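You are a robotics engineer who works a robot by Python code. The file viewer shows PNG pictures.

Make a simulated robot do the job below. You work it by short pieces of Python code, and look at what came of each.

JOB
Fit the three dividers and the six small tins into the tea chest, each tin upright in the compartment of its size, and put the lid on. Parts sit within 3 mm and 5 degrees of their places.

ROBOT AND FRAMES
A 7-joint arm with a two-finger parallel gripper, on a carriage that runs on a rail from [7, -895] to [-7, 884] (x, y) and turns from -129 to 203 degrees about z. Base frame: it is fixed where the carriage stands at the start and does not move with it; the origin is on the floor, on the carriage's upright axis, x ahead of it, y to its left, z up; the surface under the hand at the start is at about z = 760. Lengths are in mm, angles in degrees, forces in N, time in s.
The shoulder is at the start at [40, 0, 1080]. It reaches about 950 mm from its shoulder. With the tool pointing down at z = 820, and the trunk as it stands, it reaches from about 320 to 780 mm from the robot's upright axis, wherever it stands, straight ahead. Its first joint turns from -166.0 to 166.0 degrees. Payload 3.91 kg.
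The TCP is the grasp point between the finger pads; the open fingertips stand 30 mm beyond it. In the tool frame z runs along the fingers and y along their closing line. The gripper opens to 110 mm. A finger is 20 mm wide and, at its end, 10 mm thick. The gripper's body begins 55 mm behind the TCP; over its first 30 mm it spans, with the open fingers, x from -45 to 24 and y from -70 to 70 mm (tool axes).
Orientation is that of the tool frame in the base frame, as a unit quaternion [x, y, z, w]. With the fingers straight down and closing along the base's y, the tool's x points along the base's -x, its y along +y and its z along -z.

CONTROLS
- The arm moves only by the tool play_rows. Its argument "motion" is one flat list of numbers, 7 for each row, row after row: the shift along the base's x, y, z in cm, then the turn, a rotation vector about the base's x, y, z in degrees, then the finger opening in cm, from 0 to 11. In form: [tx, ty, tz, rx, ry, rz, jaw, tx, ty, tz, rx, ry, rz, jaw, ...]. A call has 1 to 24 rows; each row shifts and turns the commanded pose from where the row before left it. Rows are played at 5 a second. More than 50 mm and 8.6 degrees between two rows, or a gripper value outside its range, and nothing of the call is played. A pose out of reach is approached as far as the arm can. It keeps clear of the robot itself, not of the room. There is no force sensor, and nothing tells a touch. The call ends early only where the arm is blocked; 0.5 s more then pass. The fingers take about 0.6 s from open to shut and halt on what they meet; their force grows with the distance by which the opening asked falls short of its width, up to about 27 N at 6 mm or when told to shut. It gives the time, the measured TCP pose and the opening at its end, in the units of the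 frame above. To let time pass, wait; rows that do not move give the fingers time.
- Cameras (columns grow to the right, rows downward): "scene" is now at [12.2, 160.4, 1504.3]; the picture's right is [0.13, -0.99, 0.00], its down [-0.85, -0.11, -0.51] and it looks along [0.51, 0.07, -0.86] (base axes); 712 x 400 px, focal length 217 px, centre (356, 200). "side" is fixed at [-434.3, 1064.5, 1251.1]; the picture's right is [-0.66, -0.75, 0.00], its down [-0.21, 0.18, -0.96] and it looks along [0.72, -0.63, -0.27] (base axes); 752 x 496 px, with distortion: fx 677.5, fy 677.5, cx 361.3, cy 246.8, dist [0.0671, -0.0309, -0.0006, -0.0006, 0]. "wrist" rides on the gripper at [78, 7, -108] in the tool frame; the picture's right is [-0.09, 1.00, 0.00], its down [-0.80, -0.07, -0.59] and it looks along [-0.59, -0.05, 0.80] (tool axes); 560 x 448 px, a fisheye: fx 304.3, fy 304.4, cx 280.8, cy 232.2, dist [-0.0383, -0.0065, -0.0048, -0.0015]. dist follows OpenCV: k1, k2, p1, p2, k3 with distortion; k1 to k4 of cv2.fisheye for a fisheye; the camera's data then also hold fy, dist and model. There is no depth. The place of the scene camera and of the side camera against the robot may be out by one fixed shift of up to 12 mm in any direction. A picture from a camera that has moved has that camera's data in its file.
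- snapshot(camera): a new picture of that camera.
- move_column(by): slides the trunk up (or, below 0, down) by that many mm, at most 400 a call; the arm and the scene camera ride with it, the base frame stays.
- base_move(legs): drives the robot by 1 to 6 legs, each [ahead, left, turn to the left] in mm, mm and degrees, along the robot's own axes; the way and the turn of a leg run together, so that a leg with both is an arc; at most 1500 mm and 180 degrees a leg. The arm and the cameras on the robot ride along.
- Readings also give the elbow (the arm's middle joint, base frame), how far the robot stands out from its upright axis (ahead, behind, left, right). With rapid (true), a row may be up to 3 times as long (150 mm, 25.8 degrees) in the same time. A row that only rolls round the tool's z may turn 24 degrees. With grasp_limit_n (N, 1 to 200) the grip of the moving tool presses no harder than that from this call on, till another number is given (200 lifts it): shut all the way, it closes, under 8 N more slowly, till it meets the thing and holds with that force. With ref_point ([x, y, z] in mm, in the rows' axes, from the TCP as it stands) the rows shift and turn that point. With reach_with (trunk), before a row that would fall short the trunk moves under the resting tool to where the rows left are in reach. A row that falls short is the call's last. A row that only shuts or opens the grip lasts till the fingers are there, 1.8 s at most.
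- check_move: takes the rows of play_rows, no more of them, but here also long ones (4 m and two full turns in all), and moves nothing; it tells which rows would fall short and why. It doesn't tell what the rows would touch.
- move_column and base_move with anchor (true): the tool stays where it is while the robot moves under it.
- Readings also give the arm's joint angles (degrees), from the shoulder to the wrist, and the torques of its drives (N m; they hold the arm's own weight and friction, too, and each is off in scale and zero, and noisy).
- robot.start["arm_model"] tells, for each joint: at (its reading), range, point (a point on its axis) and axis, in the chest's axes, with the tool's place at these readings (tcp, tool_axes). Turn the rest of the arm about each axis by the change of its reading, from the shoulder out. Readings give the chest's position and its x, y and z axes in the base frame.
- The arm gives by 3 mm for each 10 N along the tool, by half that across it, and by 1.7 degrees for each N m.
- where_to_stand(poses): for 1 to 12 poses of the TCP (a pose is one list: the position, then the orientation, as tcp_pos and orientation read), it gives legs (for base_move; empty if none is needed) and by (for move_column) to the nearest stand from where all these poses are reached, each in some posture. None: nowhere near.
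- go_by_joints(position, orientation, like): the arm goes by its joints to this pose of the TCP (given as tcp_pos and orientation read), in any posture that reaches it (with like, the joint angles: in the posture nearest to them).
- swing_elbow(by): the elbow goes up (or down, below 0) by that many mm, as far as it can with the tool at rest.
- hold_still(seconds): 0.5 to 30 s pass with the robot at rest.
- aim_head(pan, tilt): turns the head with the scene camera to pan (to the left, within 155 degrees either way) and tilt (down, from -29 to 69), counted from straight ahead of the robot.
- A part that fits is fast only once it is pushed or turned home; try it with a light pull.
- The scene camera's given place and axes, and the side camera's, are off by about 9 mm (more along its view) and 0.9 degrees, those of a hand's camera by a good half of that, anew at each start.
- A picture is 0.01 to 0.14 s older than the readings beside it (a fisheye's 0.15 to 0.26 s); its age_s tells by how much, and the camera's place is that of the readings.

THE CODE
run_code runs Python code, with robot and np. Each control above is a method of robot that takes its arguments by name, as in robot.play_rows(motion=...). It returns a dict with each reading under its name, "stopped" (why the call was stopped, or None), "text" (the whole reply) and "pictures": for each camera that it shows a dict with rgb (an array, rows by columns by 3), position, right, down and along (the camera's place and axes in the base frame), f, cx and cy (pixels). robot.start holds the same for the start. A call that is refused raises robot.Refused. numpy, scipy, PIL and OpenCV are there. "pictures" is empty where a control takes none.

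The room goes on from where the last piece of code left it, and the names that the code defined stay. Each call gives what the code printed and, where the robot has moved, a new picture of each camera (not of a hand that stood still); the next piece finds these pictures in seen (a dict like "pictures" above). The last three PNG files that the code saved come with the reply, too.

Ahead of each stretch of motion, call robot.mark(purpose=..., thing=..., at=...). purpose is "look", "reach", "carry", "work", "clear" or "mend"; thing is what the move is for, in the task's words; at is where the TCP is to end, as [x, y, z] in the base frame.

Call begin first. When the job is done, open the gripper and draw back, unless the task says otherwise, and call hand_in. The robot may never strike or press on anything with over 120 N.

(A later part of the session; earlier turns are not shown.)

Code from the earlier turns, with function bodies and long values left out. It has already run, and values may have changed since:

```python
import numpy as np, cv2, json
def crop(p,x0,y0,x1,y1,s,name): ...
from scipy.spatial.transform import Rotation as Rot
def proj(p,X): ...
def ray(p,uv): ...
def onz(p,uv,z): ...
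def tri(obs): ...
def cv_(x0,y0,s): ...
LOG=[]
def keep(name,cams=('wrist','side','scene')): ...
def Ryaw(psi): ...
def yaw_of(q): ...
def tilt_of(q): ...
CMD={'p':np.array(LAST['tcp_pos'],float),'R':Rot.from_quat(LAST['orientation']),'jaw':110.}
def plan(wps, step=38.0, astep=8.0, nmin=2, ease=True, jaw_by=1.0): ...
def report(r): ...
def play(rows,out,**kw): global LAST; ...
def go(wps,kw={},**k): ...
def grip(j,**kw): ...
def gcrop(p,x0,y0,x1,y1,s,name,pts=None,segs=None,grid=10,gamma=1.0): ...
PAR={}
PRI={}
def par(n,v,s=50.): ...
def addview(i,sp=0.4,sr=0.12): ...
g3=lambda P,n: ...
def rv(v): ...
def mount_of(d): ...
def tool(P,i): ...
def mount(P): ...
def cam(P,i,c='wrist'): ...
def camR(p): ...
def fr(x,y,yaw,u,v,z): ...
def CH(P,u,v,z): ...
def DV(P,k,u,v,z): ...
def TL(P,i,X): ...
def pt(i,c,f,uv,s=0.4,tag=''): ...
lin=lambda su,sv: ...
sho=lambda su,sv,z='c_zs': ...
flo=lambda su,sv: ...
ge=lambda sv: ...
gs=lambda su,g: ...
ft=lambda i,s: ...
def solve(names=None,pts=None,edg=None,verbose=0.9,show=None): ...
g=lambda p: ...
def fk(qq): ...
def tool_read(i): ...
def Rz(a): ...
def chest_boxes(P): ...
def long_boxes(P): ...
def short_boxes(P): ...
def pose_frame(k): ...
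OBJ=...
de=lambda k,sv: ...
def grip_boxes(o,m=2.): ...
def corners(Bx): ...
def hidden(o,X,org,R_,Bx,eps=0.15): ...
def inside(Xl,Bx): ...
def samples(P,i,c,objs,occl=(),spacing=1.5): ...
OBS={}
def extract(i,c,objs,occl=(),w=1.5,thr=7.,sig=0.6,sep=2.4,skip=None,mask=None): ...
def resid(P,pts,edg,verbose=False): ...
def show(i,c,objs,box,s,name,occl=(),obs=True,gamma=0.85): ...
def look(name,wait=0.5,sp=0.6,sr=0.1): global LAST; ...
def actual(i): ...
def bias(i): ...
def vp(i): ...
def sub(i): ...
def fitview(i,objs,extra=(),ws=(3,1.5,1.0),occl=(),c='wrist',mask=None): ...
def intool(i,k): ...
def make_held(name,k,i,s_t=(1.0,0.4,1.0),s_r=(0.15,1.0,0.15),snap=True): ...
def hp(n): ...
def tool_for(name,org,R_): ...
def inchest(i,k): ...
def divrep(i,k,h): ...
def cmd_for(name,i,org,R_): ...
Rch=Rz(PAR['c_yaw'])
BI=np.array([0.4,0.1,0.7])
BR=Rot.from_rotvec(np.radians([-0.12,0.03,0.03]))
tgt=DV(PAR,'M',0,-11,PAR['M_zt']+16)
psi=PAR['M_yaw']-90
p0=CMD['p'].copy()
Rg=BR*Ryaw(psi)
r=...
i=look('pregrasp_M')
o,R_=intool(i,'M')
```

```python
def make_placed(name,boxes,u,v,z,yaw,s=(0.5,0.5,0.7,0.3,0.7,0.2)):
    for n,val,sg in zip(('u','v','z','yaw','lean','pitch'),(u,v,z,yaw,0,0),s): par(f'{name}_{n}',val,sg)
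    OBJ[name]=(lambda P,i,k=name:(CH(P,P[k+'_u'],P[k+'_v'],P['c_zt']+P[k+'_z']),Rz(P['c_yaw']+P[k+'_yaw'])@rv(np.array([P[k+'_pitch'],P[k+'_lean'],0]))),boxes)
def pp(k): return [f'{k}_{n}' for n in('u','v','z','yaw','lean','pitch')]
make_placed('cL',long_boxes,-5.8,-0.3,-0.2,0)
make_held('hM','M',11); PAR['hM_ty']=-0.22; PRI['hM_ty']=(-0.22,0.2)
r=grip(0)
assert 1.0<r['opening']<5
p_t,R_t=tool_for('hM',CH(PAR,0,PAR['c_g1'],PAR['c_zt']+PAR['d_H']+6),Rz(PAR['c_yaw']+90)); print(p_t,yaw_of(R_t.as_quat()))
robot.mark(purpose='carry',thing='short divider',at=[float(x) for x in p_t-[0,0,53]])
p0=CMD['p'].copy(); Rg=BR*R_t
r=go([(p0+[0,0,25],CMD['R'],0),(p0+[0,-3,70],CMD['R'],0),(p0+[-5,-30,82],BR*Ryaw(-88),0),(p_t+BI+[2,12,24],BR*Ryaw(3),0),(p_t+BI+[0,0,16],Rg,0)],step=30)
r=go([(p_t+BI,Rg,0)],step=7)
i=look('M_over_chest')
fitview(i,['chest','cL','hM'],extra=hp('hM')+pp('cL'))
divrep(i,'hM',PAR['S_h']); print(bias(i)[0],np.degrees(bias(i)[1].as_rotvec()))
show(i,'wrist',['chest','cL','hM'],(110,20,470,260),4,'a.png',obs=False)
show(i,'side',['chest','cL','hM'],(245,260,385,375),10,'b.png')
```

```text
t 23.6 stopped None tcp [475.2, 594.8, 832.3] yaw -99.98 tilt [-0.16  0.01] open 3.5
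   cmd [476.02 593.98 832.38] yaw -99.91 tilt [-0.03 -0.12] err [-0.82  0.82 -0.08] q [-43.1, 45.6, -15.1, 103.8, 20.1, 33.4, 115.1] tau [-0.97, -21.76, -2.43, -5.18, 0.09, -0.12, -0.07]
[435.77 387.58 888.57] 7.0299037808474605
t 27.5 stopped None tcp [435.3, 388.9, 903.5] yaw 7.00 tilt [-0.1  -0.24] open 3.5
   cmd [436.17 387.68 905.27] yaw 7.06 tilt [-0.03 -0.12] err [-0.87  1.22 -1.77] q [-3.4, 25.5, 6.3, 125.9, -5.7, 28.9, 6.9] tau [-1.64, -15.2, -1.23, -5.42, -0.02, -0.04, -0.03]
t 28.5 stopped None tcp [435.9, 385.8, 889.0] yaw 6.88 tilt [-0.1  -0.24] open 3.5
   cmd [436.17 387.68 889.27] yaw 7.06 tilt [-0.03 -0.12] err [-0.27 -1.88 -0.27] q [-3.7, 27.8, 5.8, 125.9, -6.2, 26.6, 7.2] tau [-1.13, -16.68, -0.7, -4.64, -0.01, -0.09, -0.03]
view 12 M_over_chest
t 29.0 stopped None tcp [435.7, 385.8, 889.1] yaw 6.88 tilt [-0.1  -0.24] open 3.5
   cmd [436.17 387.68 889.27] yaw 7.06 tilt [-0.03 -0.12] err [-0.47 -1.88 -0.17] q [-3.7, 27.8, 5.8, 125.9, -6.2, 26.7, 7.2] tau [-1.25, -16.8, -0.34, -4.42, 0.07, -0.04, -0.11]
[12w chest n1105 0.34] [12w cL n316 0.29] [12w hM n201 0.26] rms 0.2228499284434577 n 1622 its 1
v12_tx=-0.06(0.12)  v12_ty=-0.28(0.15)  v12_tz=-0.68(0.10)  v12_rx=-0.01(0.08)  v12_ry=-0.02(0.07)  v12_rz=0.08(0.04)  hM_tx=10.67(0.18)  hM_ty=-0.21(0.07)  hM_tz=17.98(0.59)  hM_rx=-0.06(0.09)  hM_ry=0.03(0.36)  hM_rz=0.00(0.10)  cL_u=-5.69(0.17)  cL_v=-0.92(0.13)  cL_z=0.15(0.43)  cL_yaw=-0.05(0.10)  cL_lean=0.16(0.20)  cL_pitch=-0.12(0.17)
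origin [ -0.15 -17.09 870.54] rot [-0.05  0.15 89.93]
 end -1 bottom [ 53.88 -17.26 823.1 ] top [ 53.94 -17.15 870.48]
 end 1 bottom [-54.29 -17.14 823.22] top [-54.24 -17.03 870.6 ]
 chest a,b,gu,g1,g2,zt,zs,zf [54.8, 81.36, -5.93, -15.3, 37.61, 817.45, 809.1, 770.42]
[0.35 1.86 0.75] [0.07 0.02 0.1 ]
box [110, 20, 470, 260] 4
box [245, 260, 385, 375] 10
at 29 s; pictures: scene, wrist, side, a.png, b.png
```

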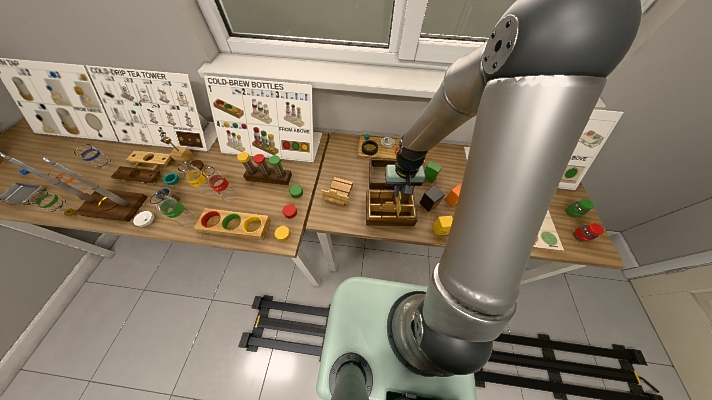

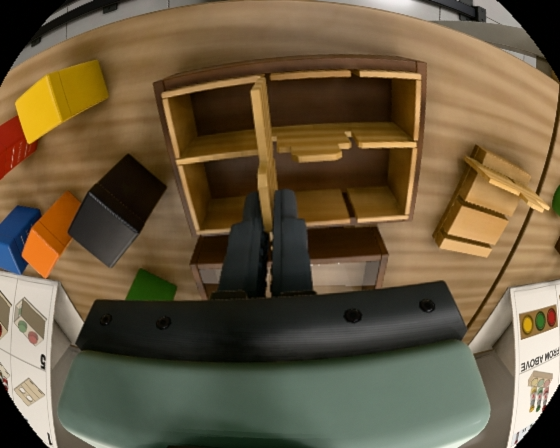

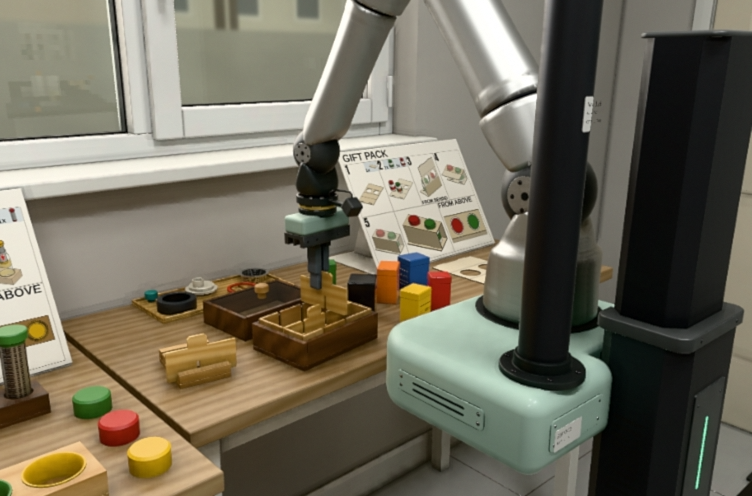

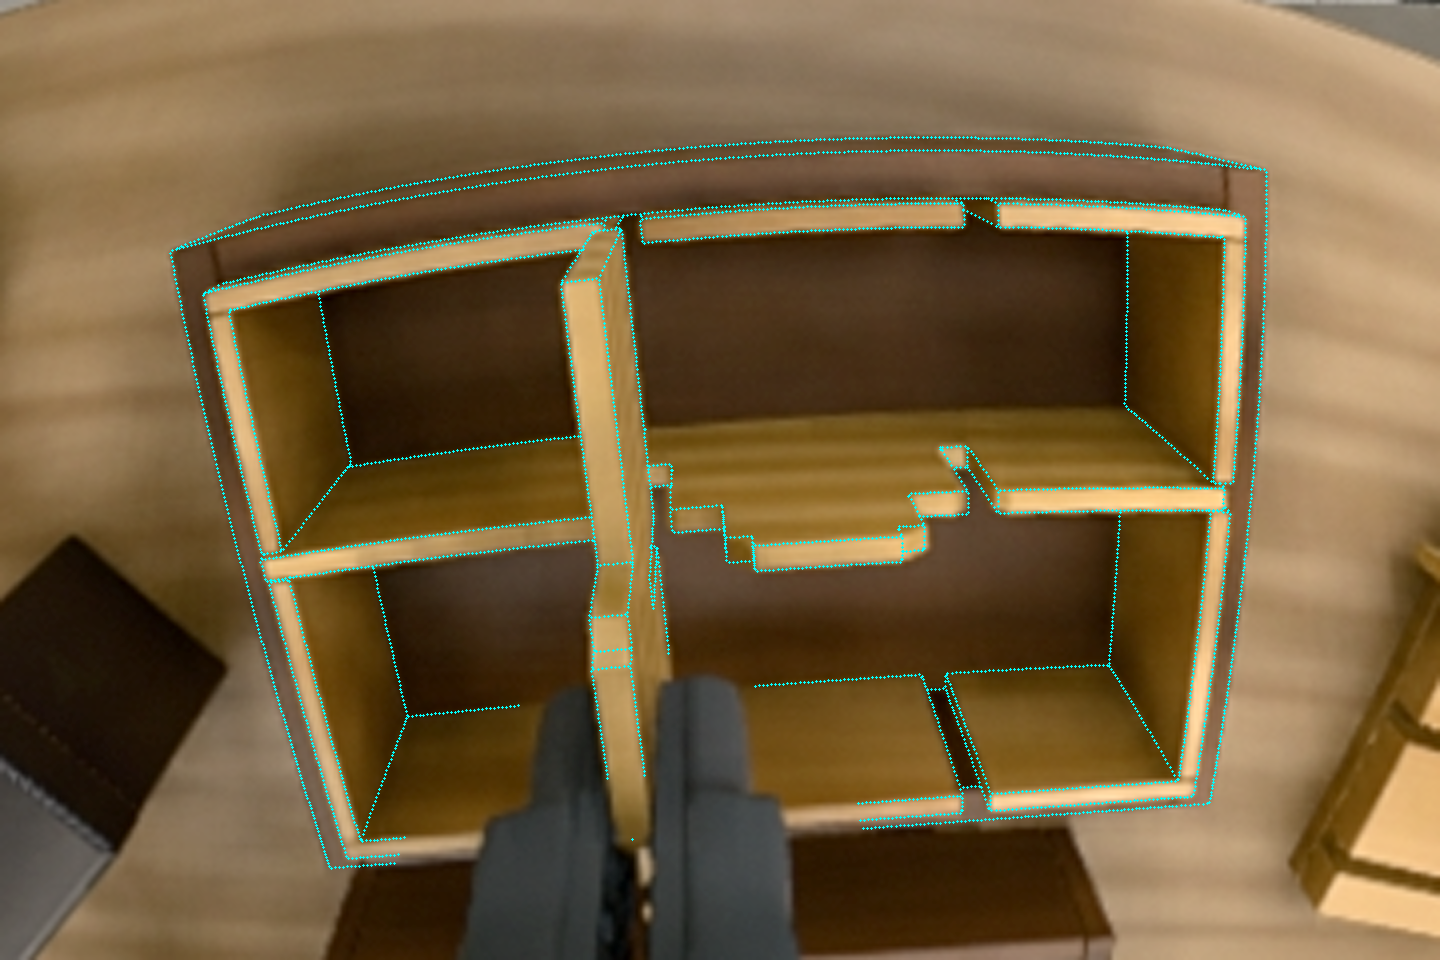

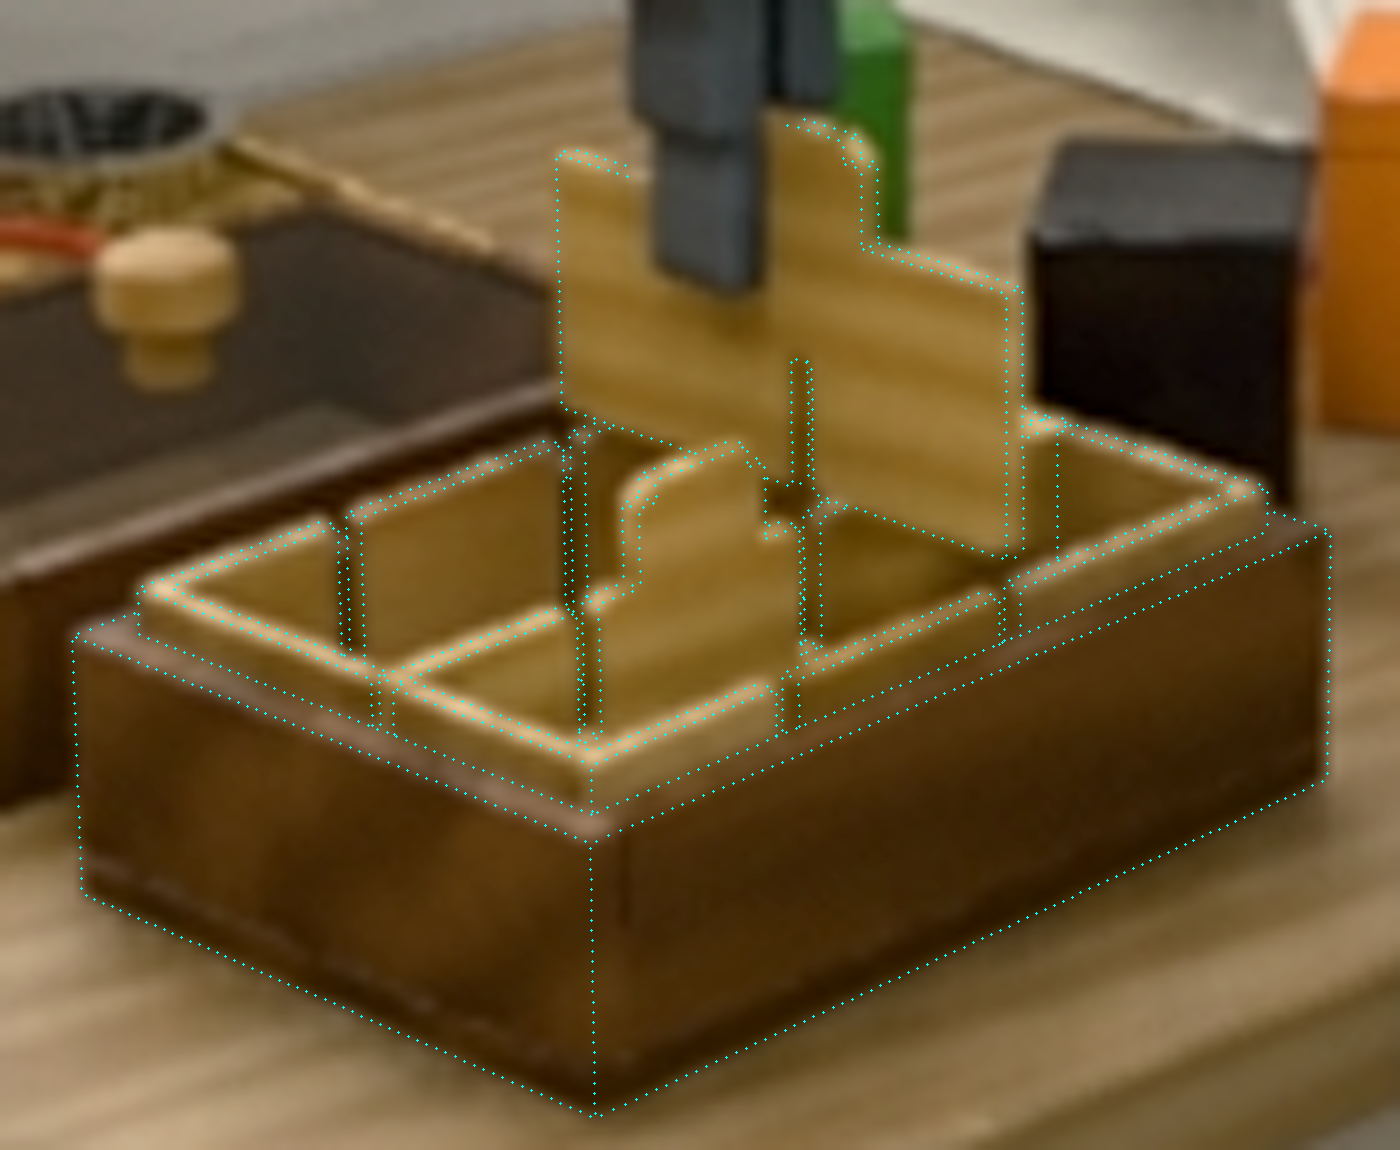

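```python
extract(12,'side',['chest','cL','hM'],w=1.0)
for j in (7,8,9): 
    for k in [k for k in OBS if k[0]==j]: del OBS[k]
allp=[n for n in PAR if not n.startswith(('v7_','v8_','v9_','r_'))]
solve(allp,show=['m_','c_','L_','hM','cL','z0','d_','S_'],verbose=0)
divrep(12,'hM',PAR['S_h'])
pc,Rc=cmd_for('hM',12,CH(PAR,0,PAR['c_g1'],PAR['c_zt']+PAR['d_H']+2.0),Rz(PAR['c_yaw']+90))
dl=pc-CMD['p']; print(dl); dl[:2]*=0.65
r=go([(CMD['p']+dl,Rc,0)],nmin=2,ease=False)
i=look('M_low')
fitview(i,['chest','cL','hM'])
divrep(i,'hM',PAR['S_h']); print(bias(i)[0],np.degrees(bias(i)[1].as_rotvec()))
gcrop(LOG[i]['wrist'],230,55,290,105,20,'b.png',gamma=0.7)
```

```text
rms 0.22627815735372853 n 10101 its 2
m_tx=6.07(0.50)  m_rx=-0.05(0.06)  m_ty=5.72(0.23)  m_ry=0.16(0.07)  m_tz=-2.33(0.65)  m_rz=0.20(0.08)  c_x=423.28(0.33)  c_y=401.45(0.39)  c_yaw=7.01(0.09)  c_a=54.80(0.11)  c_b=81.34(0.17)  c_t=3.73(0.04)  c_zt=817.47(0.70)  c_zf=770.37(0.75)  c_zs=809.19(0.70)  z0=762.11(0.75)  c_w=8.00(0.06)  c_gu=-6.14(0.11)  c_g1=-15.29(0.12)  c_g2=37.59(0.11)  c_gw=5.35(0.10)  L_x=516.94(0.31)  L_y=597.92(0.49)  L_yaw=-10.10(0.09)  L_h=80.87(0.19)  L_zt=815.72(0.71)  d_t=3.99(0.03)  d_H=47.48(0.29)  d_sw=4.78(0.21)  d_tw=29.65(0.13)  d_th=18.23(0.11)  L_s1=-14.91(0.23)  L_s2=38.02(0.18)  L_tc=11.14(0.15)  S_h=54.15(0.14)  S_s=6.26(0.25)  S_tc=6.02(0.12)  L_lean=0.02(0.11)  L_pitch=0.00(0.09)  cL_u=-5.67(0.18)  cL_v=-0.79(0.17)  cL_z=0.02(0.46)  cL_yaw=-0.02(0.10)  cL_lean=0.15(0.22)  cL_pitch=-0.06(0.18)  hM_tx=10.80(0.42)  hM_ty=-0.20(0.12)  hM_tz=17.88(0.65)  hM_rx=-0.05(0.09)  hM_ry=0.03(0.32)  hM_rz=-0.04(0.11)
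origin [ -0.14 -17.07 870.67] rot [-0.05  0.15 89.95]
 end -1 bottom [ 53.96 -17.23 823.13] top [ 54.01 -17.12 870.61]
 end 1 bottom [-54.34 -17.13 823.25] top [-54.28 -17.03 870.73]
 chest a,b,gu,g1,g2,zt,zs,zf [54.8, 81.34, -6.14, -15.29, 37.59, 817.47, 809.19, 770.37]
[-0.1   1.75 -3.7 ]
t 29.8 stopped None tcp [435.7, 388.0, 886.1] yaw 6.88 tilt [-0.1  -0.24] open 3.5
   cmd [436.11 388.82 885.57] yaw 7.11 tilt [0.02 0.02] err [-0.41 -0.82  0.53] q [-4.2, 28.2, 5.7, 125.9, -6.3, 26.3, 7.6] tau [-0.69, -16.63, -0.05, -4.36, 0.13, -0.15, -0.06]
view 13 M_low
t 30.3 stopped None tcp [435.7, 388.1, 885.9] yaw 6.88 tilt [-0.1  -0.24] open 3.5
   cmd [436.11 388.82 885.57] yaw 7.11 tilt [0.02 0.02] err [-0.41 -0.72  0.33] q [-4.2, 28.2, 5.7, 125.9, -6.3, 26.2, 7.6] tau [-1.51, -16.6, -0.78, -5.08, 0.06, -0.09, -0.06]
[13w chest n1083 0.32] [13w cL n280 0.28] [13w hM n191 0.27] rms 0.22116021698840313 n 1554 its 0
v13_tx=-0.49(0.10)  v13_ty=0.35(0.13)  v13_tz=-0.51(0.10)  v13_rx=0.08(0.07)  v13_ry=0.05(0.06)  v13_rz=0.03(0.04)
origin [ -0.27 -14.27 867.8 ] rot [ 0.07  0.15 89.97]
 end -1 bottom [ 53.76 -14.35 820.19] top [ 53.87 -14.3  867.67]
 end 1 bottom [-54.54 -14.29 820.46] top [-54.42 -14.25 867.93]
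 chest a,b,gu,g1,g2,zt,zs,zf [54.8, 81.34, -6.14, -15.29, 37.59, 817.47, 809.19, 770.37]
[ 0.64  0.03 -0.09] [ 0.14 -0.11  0.16]
at 30 s; pictures: scene, wrist, side, b.png
```

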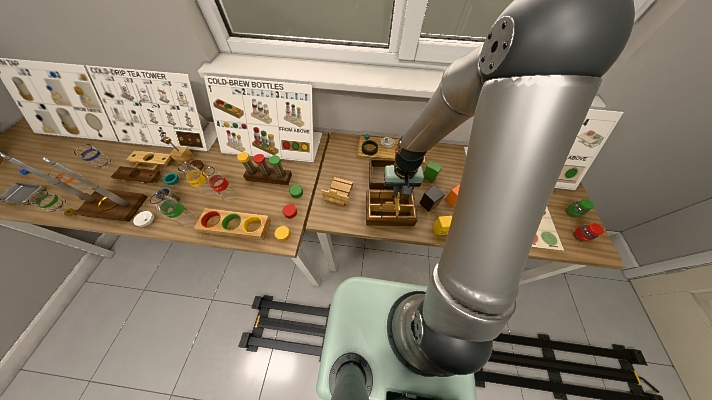

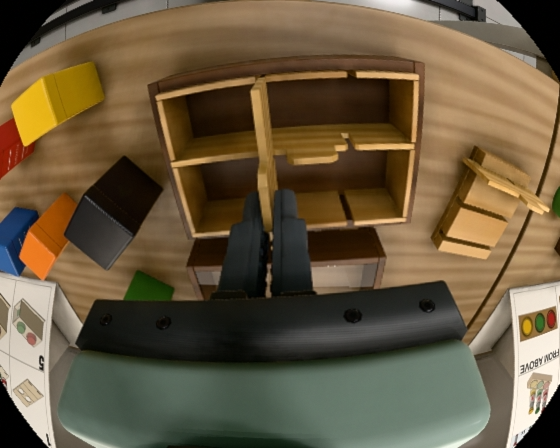

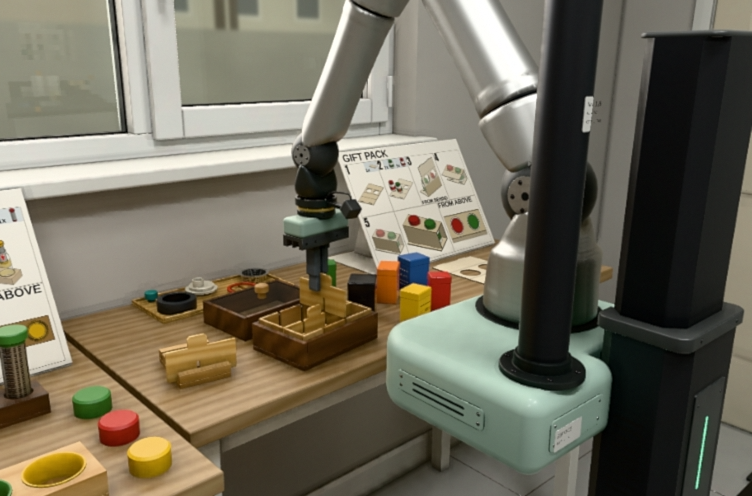

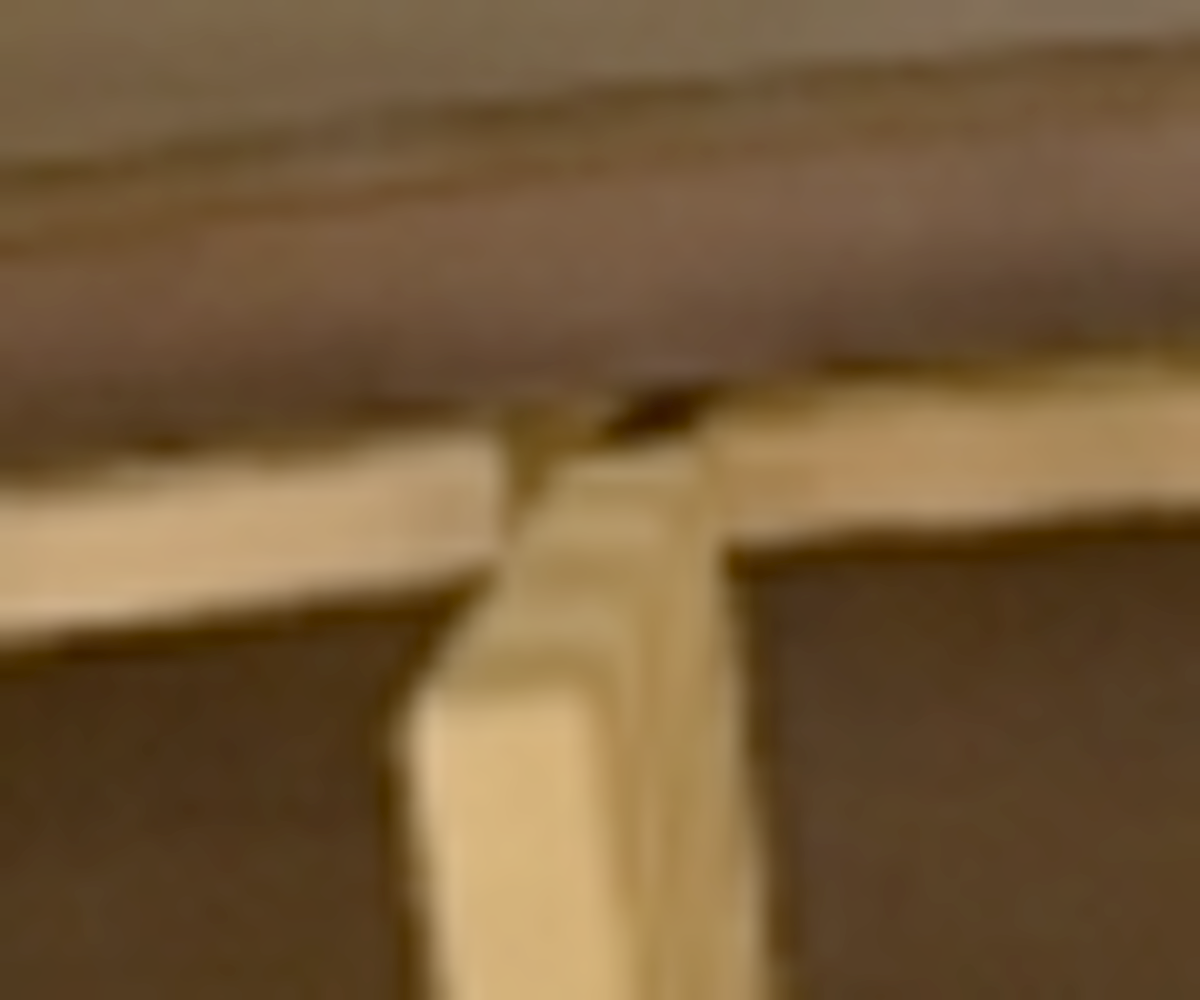

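```python
pc,Rc=cmd_for('hM',13,CH(PAR,0.25,-15.45,PAR['c_zt']+PAR['d_H']+1.3),Rz(PAR['c_yaw']+90))
print(pc-CMD['p'])
r=go([(pc,CMD['R'],0)],nmin=1,ease=False)
i=look('M_low2')
fitview(i,['chest','cL','hM'])
divrep(i,'hM',PAR['S_h']); print(bias(i)[0],np.degrees(bias(i)[1].as_rotvec()))
gcrop(LOG[i]['wrist'],230,55,290,105,20,'b.png',gamma=0.7)
o,R_=inchest(i,'hM')
if abs(o[1]+15.45)<0.55 and abs(o[0]-0.2)<0.6:
    r=go([(CMD['p']+[0,0,-5.5],CMD['R'],0)],nmin=3,ease=False)
    i=look('M_in1')
    fitview(i,['chest','cL','hM'])
    divrep(i,'hM',PAR['S_h']); print(bias(i)[0],np.degrees(bias(i)[1].as_rotvec()))
    gcrop(LOG[i]['wrist'],230,55,290,105,20,'c.png',gamma=0.7)
```

```text
[ 0.62 -1.12 -1.53]
t 31.0 stopped None tcp [436.0, 387.3, 884.7] yaw 6.88 tilt [-0.1  -0.24] open 3.5
   cmd [436.73 387.71 884.04] yaw 7.11 tilt [0.02 0.02] err [-0.73 -0.41  0.66] q [-3.9, 28.4, 5.6, 125.9, -6.3, 26.1, 7.4] tau [-1.23, -16.13, -0.59, -4.73, 0.02, -0.11, -0.05]
view 14 M_low2
t 31.5 stopped None tcp [436.0, 387.3, 884.6] yaw 6.88 tilt [-0.1  -0.24] open 3.5
   cmd [436.73 387.71 884.04] yaw 7.11 tilt [0.02 0.02] err [-0.73 -0.41  0.56] q [-3.9, 28.4, 5.6, 125.9, -6.3, 26.1, 7.4] tau [-1.52, -16.17, -1.24, -4.87, 0.05, -0.08, -0.1]
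[14w chest n1089 0.31] [14w cL n279 0.30] [14w hM n202 0.25] rms 0.2196347318671974 n 1570 its 0
v14_tx=-0.32(0.09)  v14_ty=-0.39(0.12)  v14_tz=-0.41(0.10)  v14_rx=-0.02(0.07)  v14_ry=-0.00(0.06)  v14_rz=0.06(0.04)
origin [ -0.29 -16.42 866.63] rot [ 0.01  0.21 89.95]
 end -1 bottom [ 53.74 -16.57 819.02] top [ 53.85 -16.46 866.5 ]
 end 1 bottom [-54.56 -16.48 819.28] top [-54.44 -16.38 866.76]
 chest a,b,gu,g1,g2,zt,zs,zf [54.8, 81.34, -6.14, -15.29, 37.59, 817.47, 809.19, 770.37]
[ 1.02  1.03 -0.44] [ 0.21 -0.1   0.17]
at 32 s; pictures: scene, wrist, side, b.png
```

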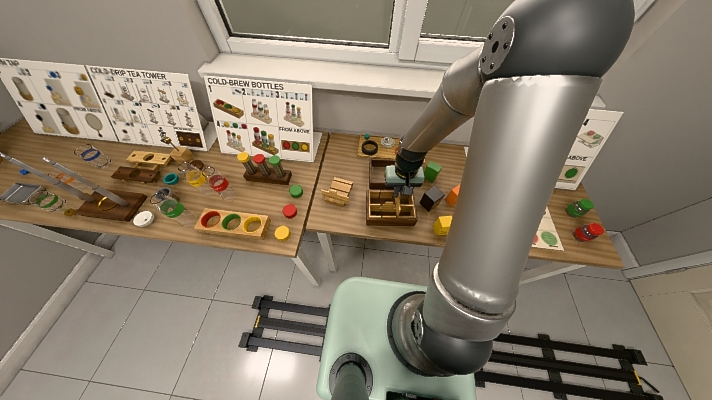

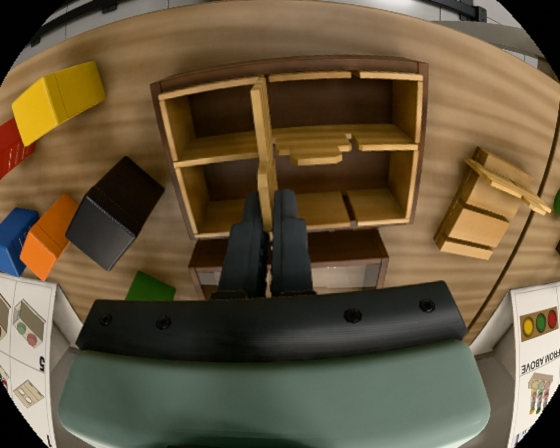

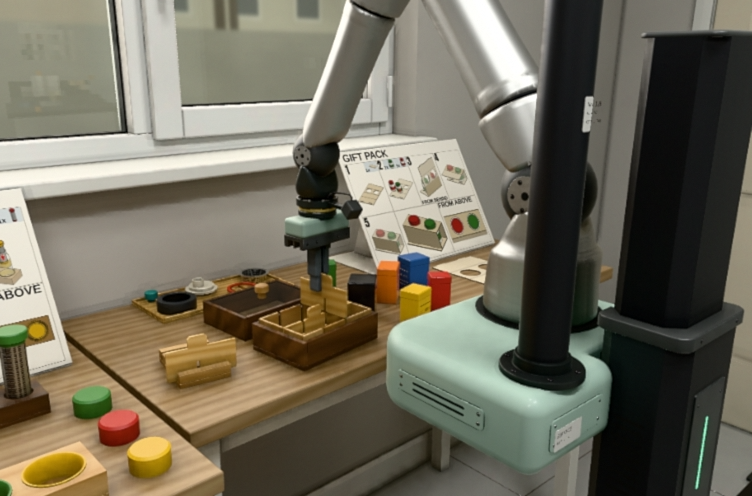

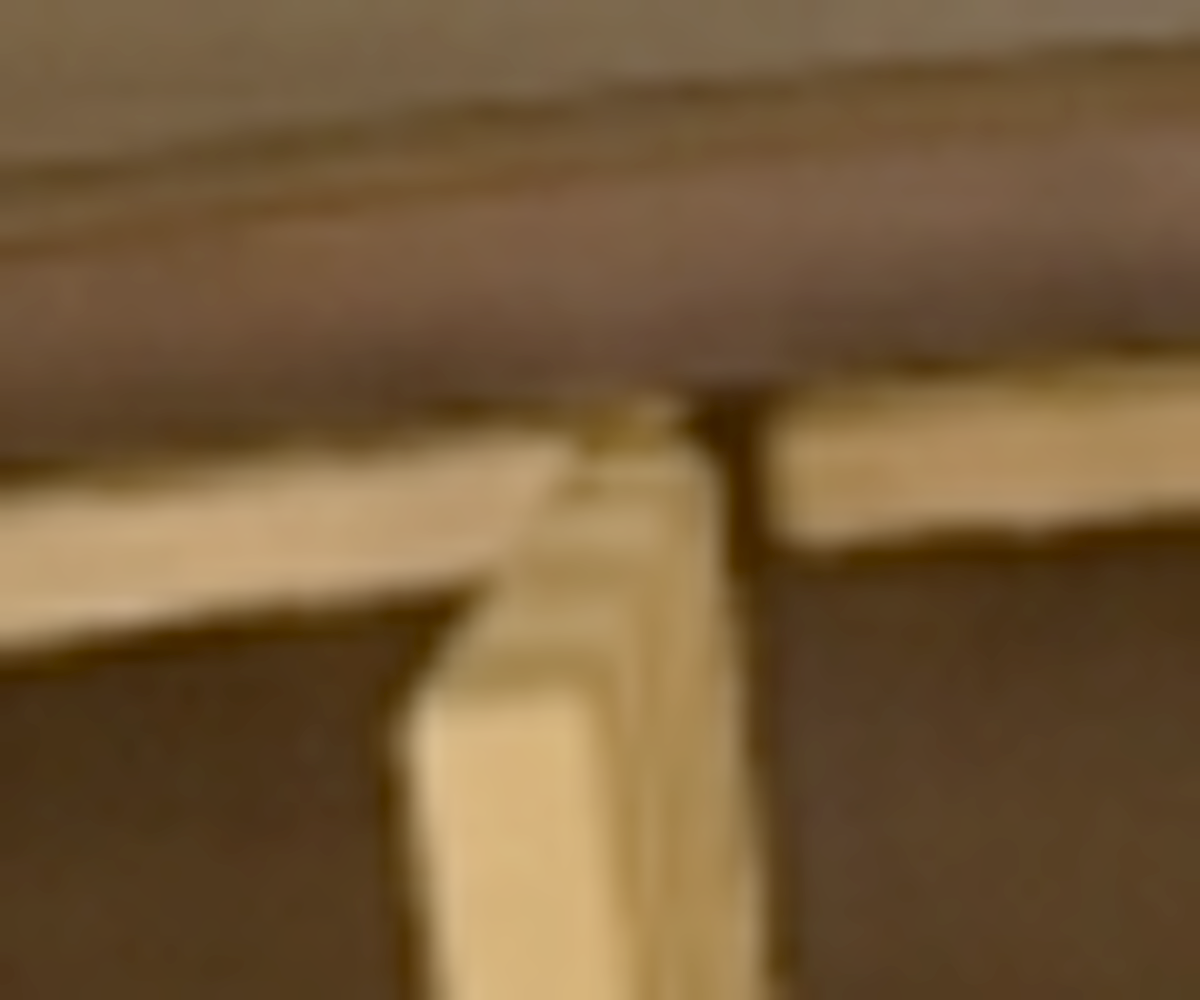

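```python
r=go([(CMD['p']+Rch@[0.2,0.95,-4.0],CMD['R'],0)],nmin=4,ease=False)
i=look('M_in1')
fitview(i,['chest','cL','hM'])
divrep(i,'hM',PAR['S_h']); print(bias(i)[0],np.degrees(bias(i)[1].as_rotvec()))
gcrop(LOG[i]['wrist'],230,55,290,105,20,'c.png',gamma=0.7)
```

```text
t 32.5 stopped None tcp [435.6, 388.1, 879.9] yaw 6.88 tilt [-0.1  -0.24] open 3.5
   cmd [436.81 388.67 880.04] yaw 7.11 tilt [0.02 0.02] err [-1.21 -0.57 -0.14] q [-4.3, 29.0, 5.4, 126.0, -6.4, 25.4, 7.7] tau [-1.8, -16.6, -0.79, -4.59, -0.02, -0.11, -0.03]
view 15 M_in1
t 33.0 stopped None tcp [435.5, 388.1, 880.0] yaw 6.88 tilt [-0.1  -0.24] open 3.5
   cmd [436.81 388.67 880.04] yaw 7.11 tilt [0.02 0.02] err [-1.31 -0.57 -0.04] q [-4.3, 29.0, 5.5, 126.0, -6.4, 25.4, 7.7] tau [-1.4, -16.98, -0.71, -4.72, 0.09, -0.12, -0.04]
[15w chest n1133 0.31] [15w cL n291 0.29] [15w hM n198 0.28] rms 0.21358036779686704 n 1622 its 0
v15_tx=-0.19(0.09)  v15_ty=0.15(0.11)  v15_tz=-0.05(0.09)  v15_rx=0.01(0.07)  v15_ry=0.05(0.06)  v15_rz=0.06(0.04)
origin [ -0.26 -14.76 861.99] rot [ 0.03  0.15 89.96]
 end -1 bottom [ 53.79 -14.86 814.4 ] top [ 53.89 -14.8  861.88]
 end 1 bottom [-54.51 -14.79 814.62] top [-54.41 -14.73 862.1 ]
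 chest a,b,gu,g1,g2,zt,zs,zf [54.8, 81.34, -6.14, -15.29, 37.59, 817.47, 809.19, 770.37]
[1.28 0.36 0.19] [ 0.16 -0.09  0.16]
at 33 s; pictures: scene, wrist, side, c.png
```

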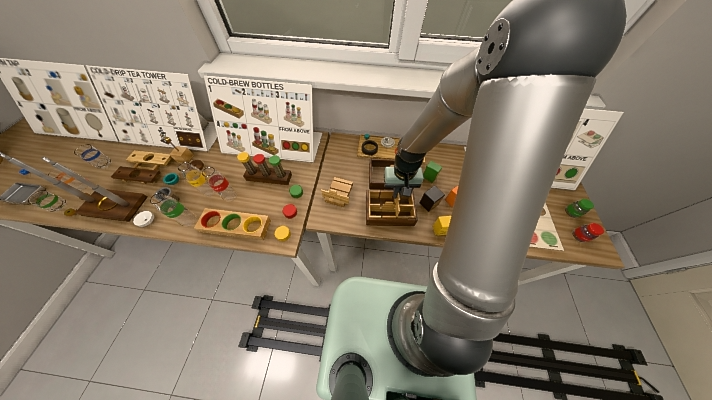

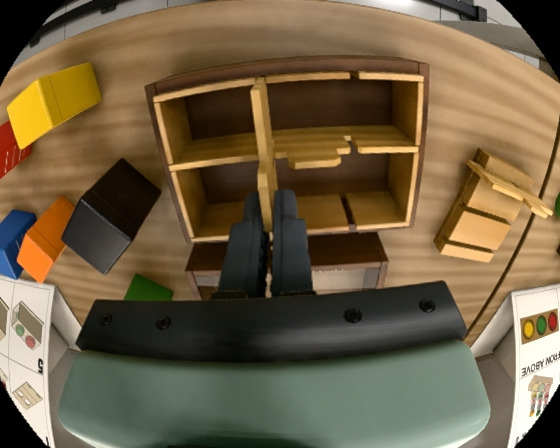

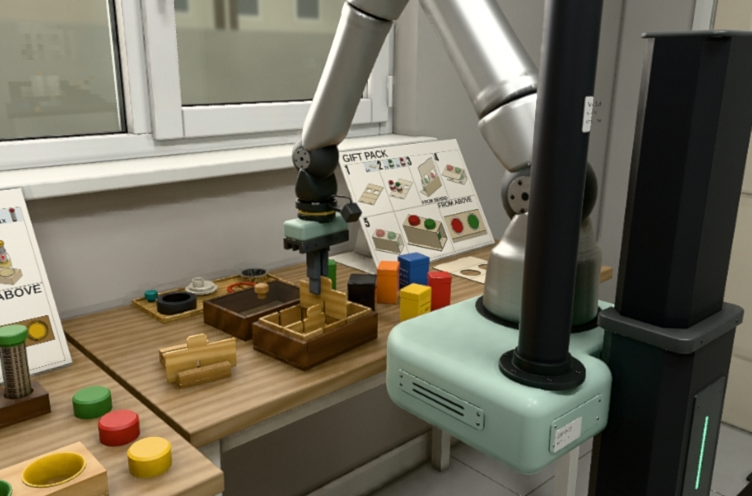

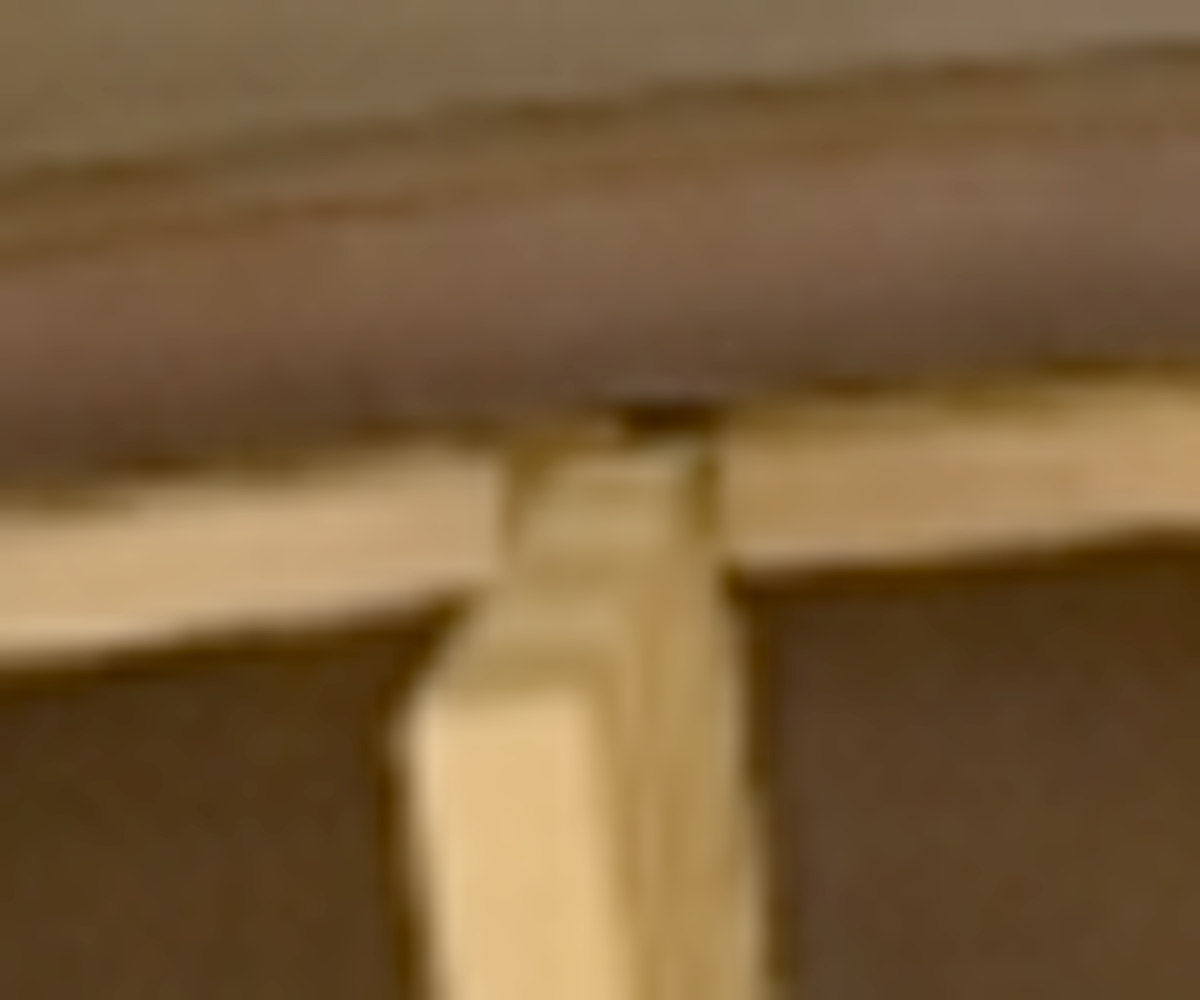

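```python
def slide_in(first,rest):
    global r
    r=go([(CMD['p']+first,CMD['R'],0)],nmin=3,ease=False)
    for dz in rest:
        if r['tcp_pos'][2]-CMD['p'][2]>1.7 or r['stopped']: print('RESISTS'); return False
        r=go([(CMD['p']+[0,0,-dz],CMD['R'],0)],nmin=3,step=7,ease=False)
    return True
ok=slide_in(Rch@[0.1,-0.3,-10],[16,19.3])
i=look('M_seated')
fitview(i,['chest','cL','hM'])
divrep(i,'hM',PAR['S_h']); print(bias(i)[0],np.degrees(bias(i)[1].as_rotvec()))
show(i,'wrist',['chest','cL','hM'],(90,20,480,300),4,'a.png',obs=False)
show(i,'side',['chest','cL','hM'],(245,260,385,375),10,'b.png')
```

```text
t 34.0 stopped None tcp [436.4, 387.1, 869.9] yaw 6.88 tilt [-0.22 -0.24] open 3.5
   cmd [436.95 388.39 870.04] yaw 7.11 tilt [0.02 0.02] err [-0.55 -1.29 -0.14] q [-4.4, 30.4, 5.2, 125.9, -6.7, 24.0, 7.8] tau [-1.52, -16.79, -1.17, -4.19, 0.04, -0.23, -0.07]
t 35.0 stopped None tcp [436.7, 388.9, 854.4] yaw 6.88 tilt [-0.1  -0.24] open 3.5
   cmd [436.95 388.39 854.04] yaw 7.11 tilt [0.02 0.02] err [-0.25  0.51  0.36] q [-5.0, 32.6, 4.6, 125.8, -7.0, 22.0, 8.2] tau [-0.94, -17.02, -0.23, -3.99, 0.11, -0.18, -0.07]
t 35.9 stopped None tcp [435.3, 388.3, 836.0] yaw 6.88 tilt [-0.1  -0.24] open 3.5
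   cmd [436.95 388.39 834.74] yaw 7.11 tilt [0.02 0.02] err [-1.65 -0.09  1.26] q [-5.5, 35.5, 4.0, 125.5, -7.3, 19.3, 8.5] tau [-0.88, -15.56, -1.28, -3.25, 0.03, -0.06, -0.06]
view 16 M_seated
t 36.4 stopped None tcp [435.3, 388.3, 836.0] yaw 6.88 tilt [-0.1  -0.24] open 3.5
   cmd [436.95 388.39 834.74] yaw 7.11 tilt [0.02 0.02] err [-1.65 -0.09  1.26] q [-5.5, 35.5, 4.0, 125.5, -7.3, 19.3, 8.5] tau [-1.15, -16.28, -0.94, -3.46, 0.02, -0.18, -0.09]
[16w chest n1743 0.34] [16w cL n374 0.36] [16w hM n155 0.26] rms 0.22896539499260393 n 2272 its 0
v16_tx=0.04(0.04)  v16_ty=-0.76(0.05)  v16_tz=-1.02(0.05)  v16_rx=0.13(0.04)  v16_ry=0.10(0.04)  v16_rz=0.08(0.03)
origin [  0.07 -15.42 817.4 ] rot [ 0.14  0.07 90.  ]
 end -1 bottom [ 54.1  -15.38 769.8 ] top [ 54.21 -15.42 817.28]
 end 1 bottom [-54.19 -15.38 770.05] top [-54.08 -15.41 817.53]
 chest a,b,gu,g1,g2,zt,zs,zf [54.8, 81.34, -6.14, -15.29, 37.59, 817.47, 809.19, 770.37]
[ 1.    0.71 -0.52] [ 0.04 -0.12  0.13]
box [90, 20, 480, 300] 4
box [245, 260, 385, 375] 10
at 36 s; pictures: scene, wrist, side, a.png, b.png
```

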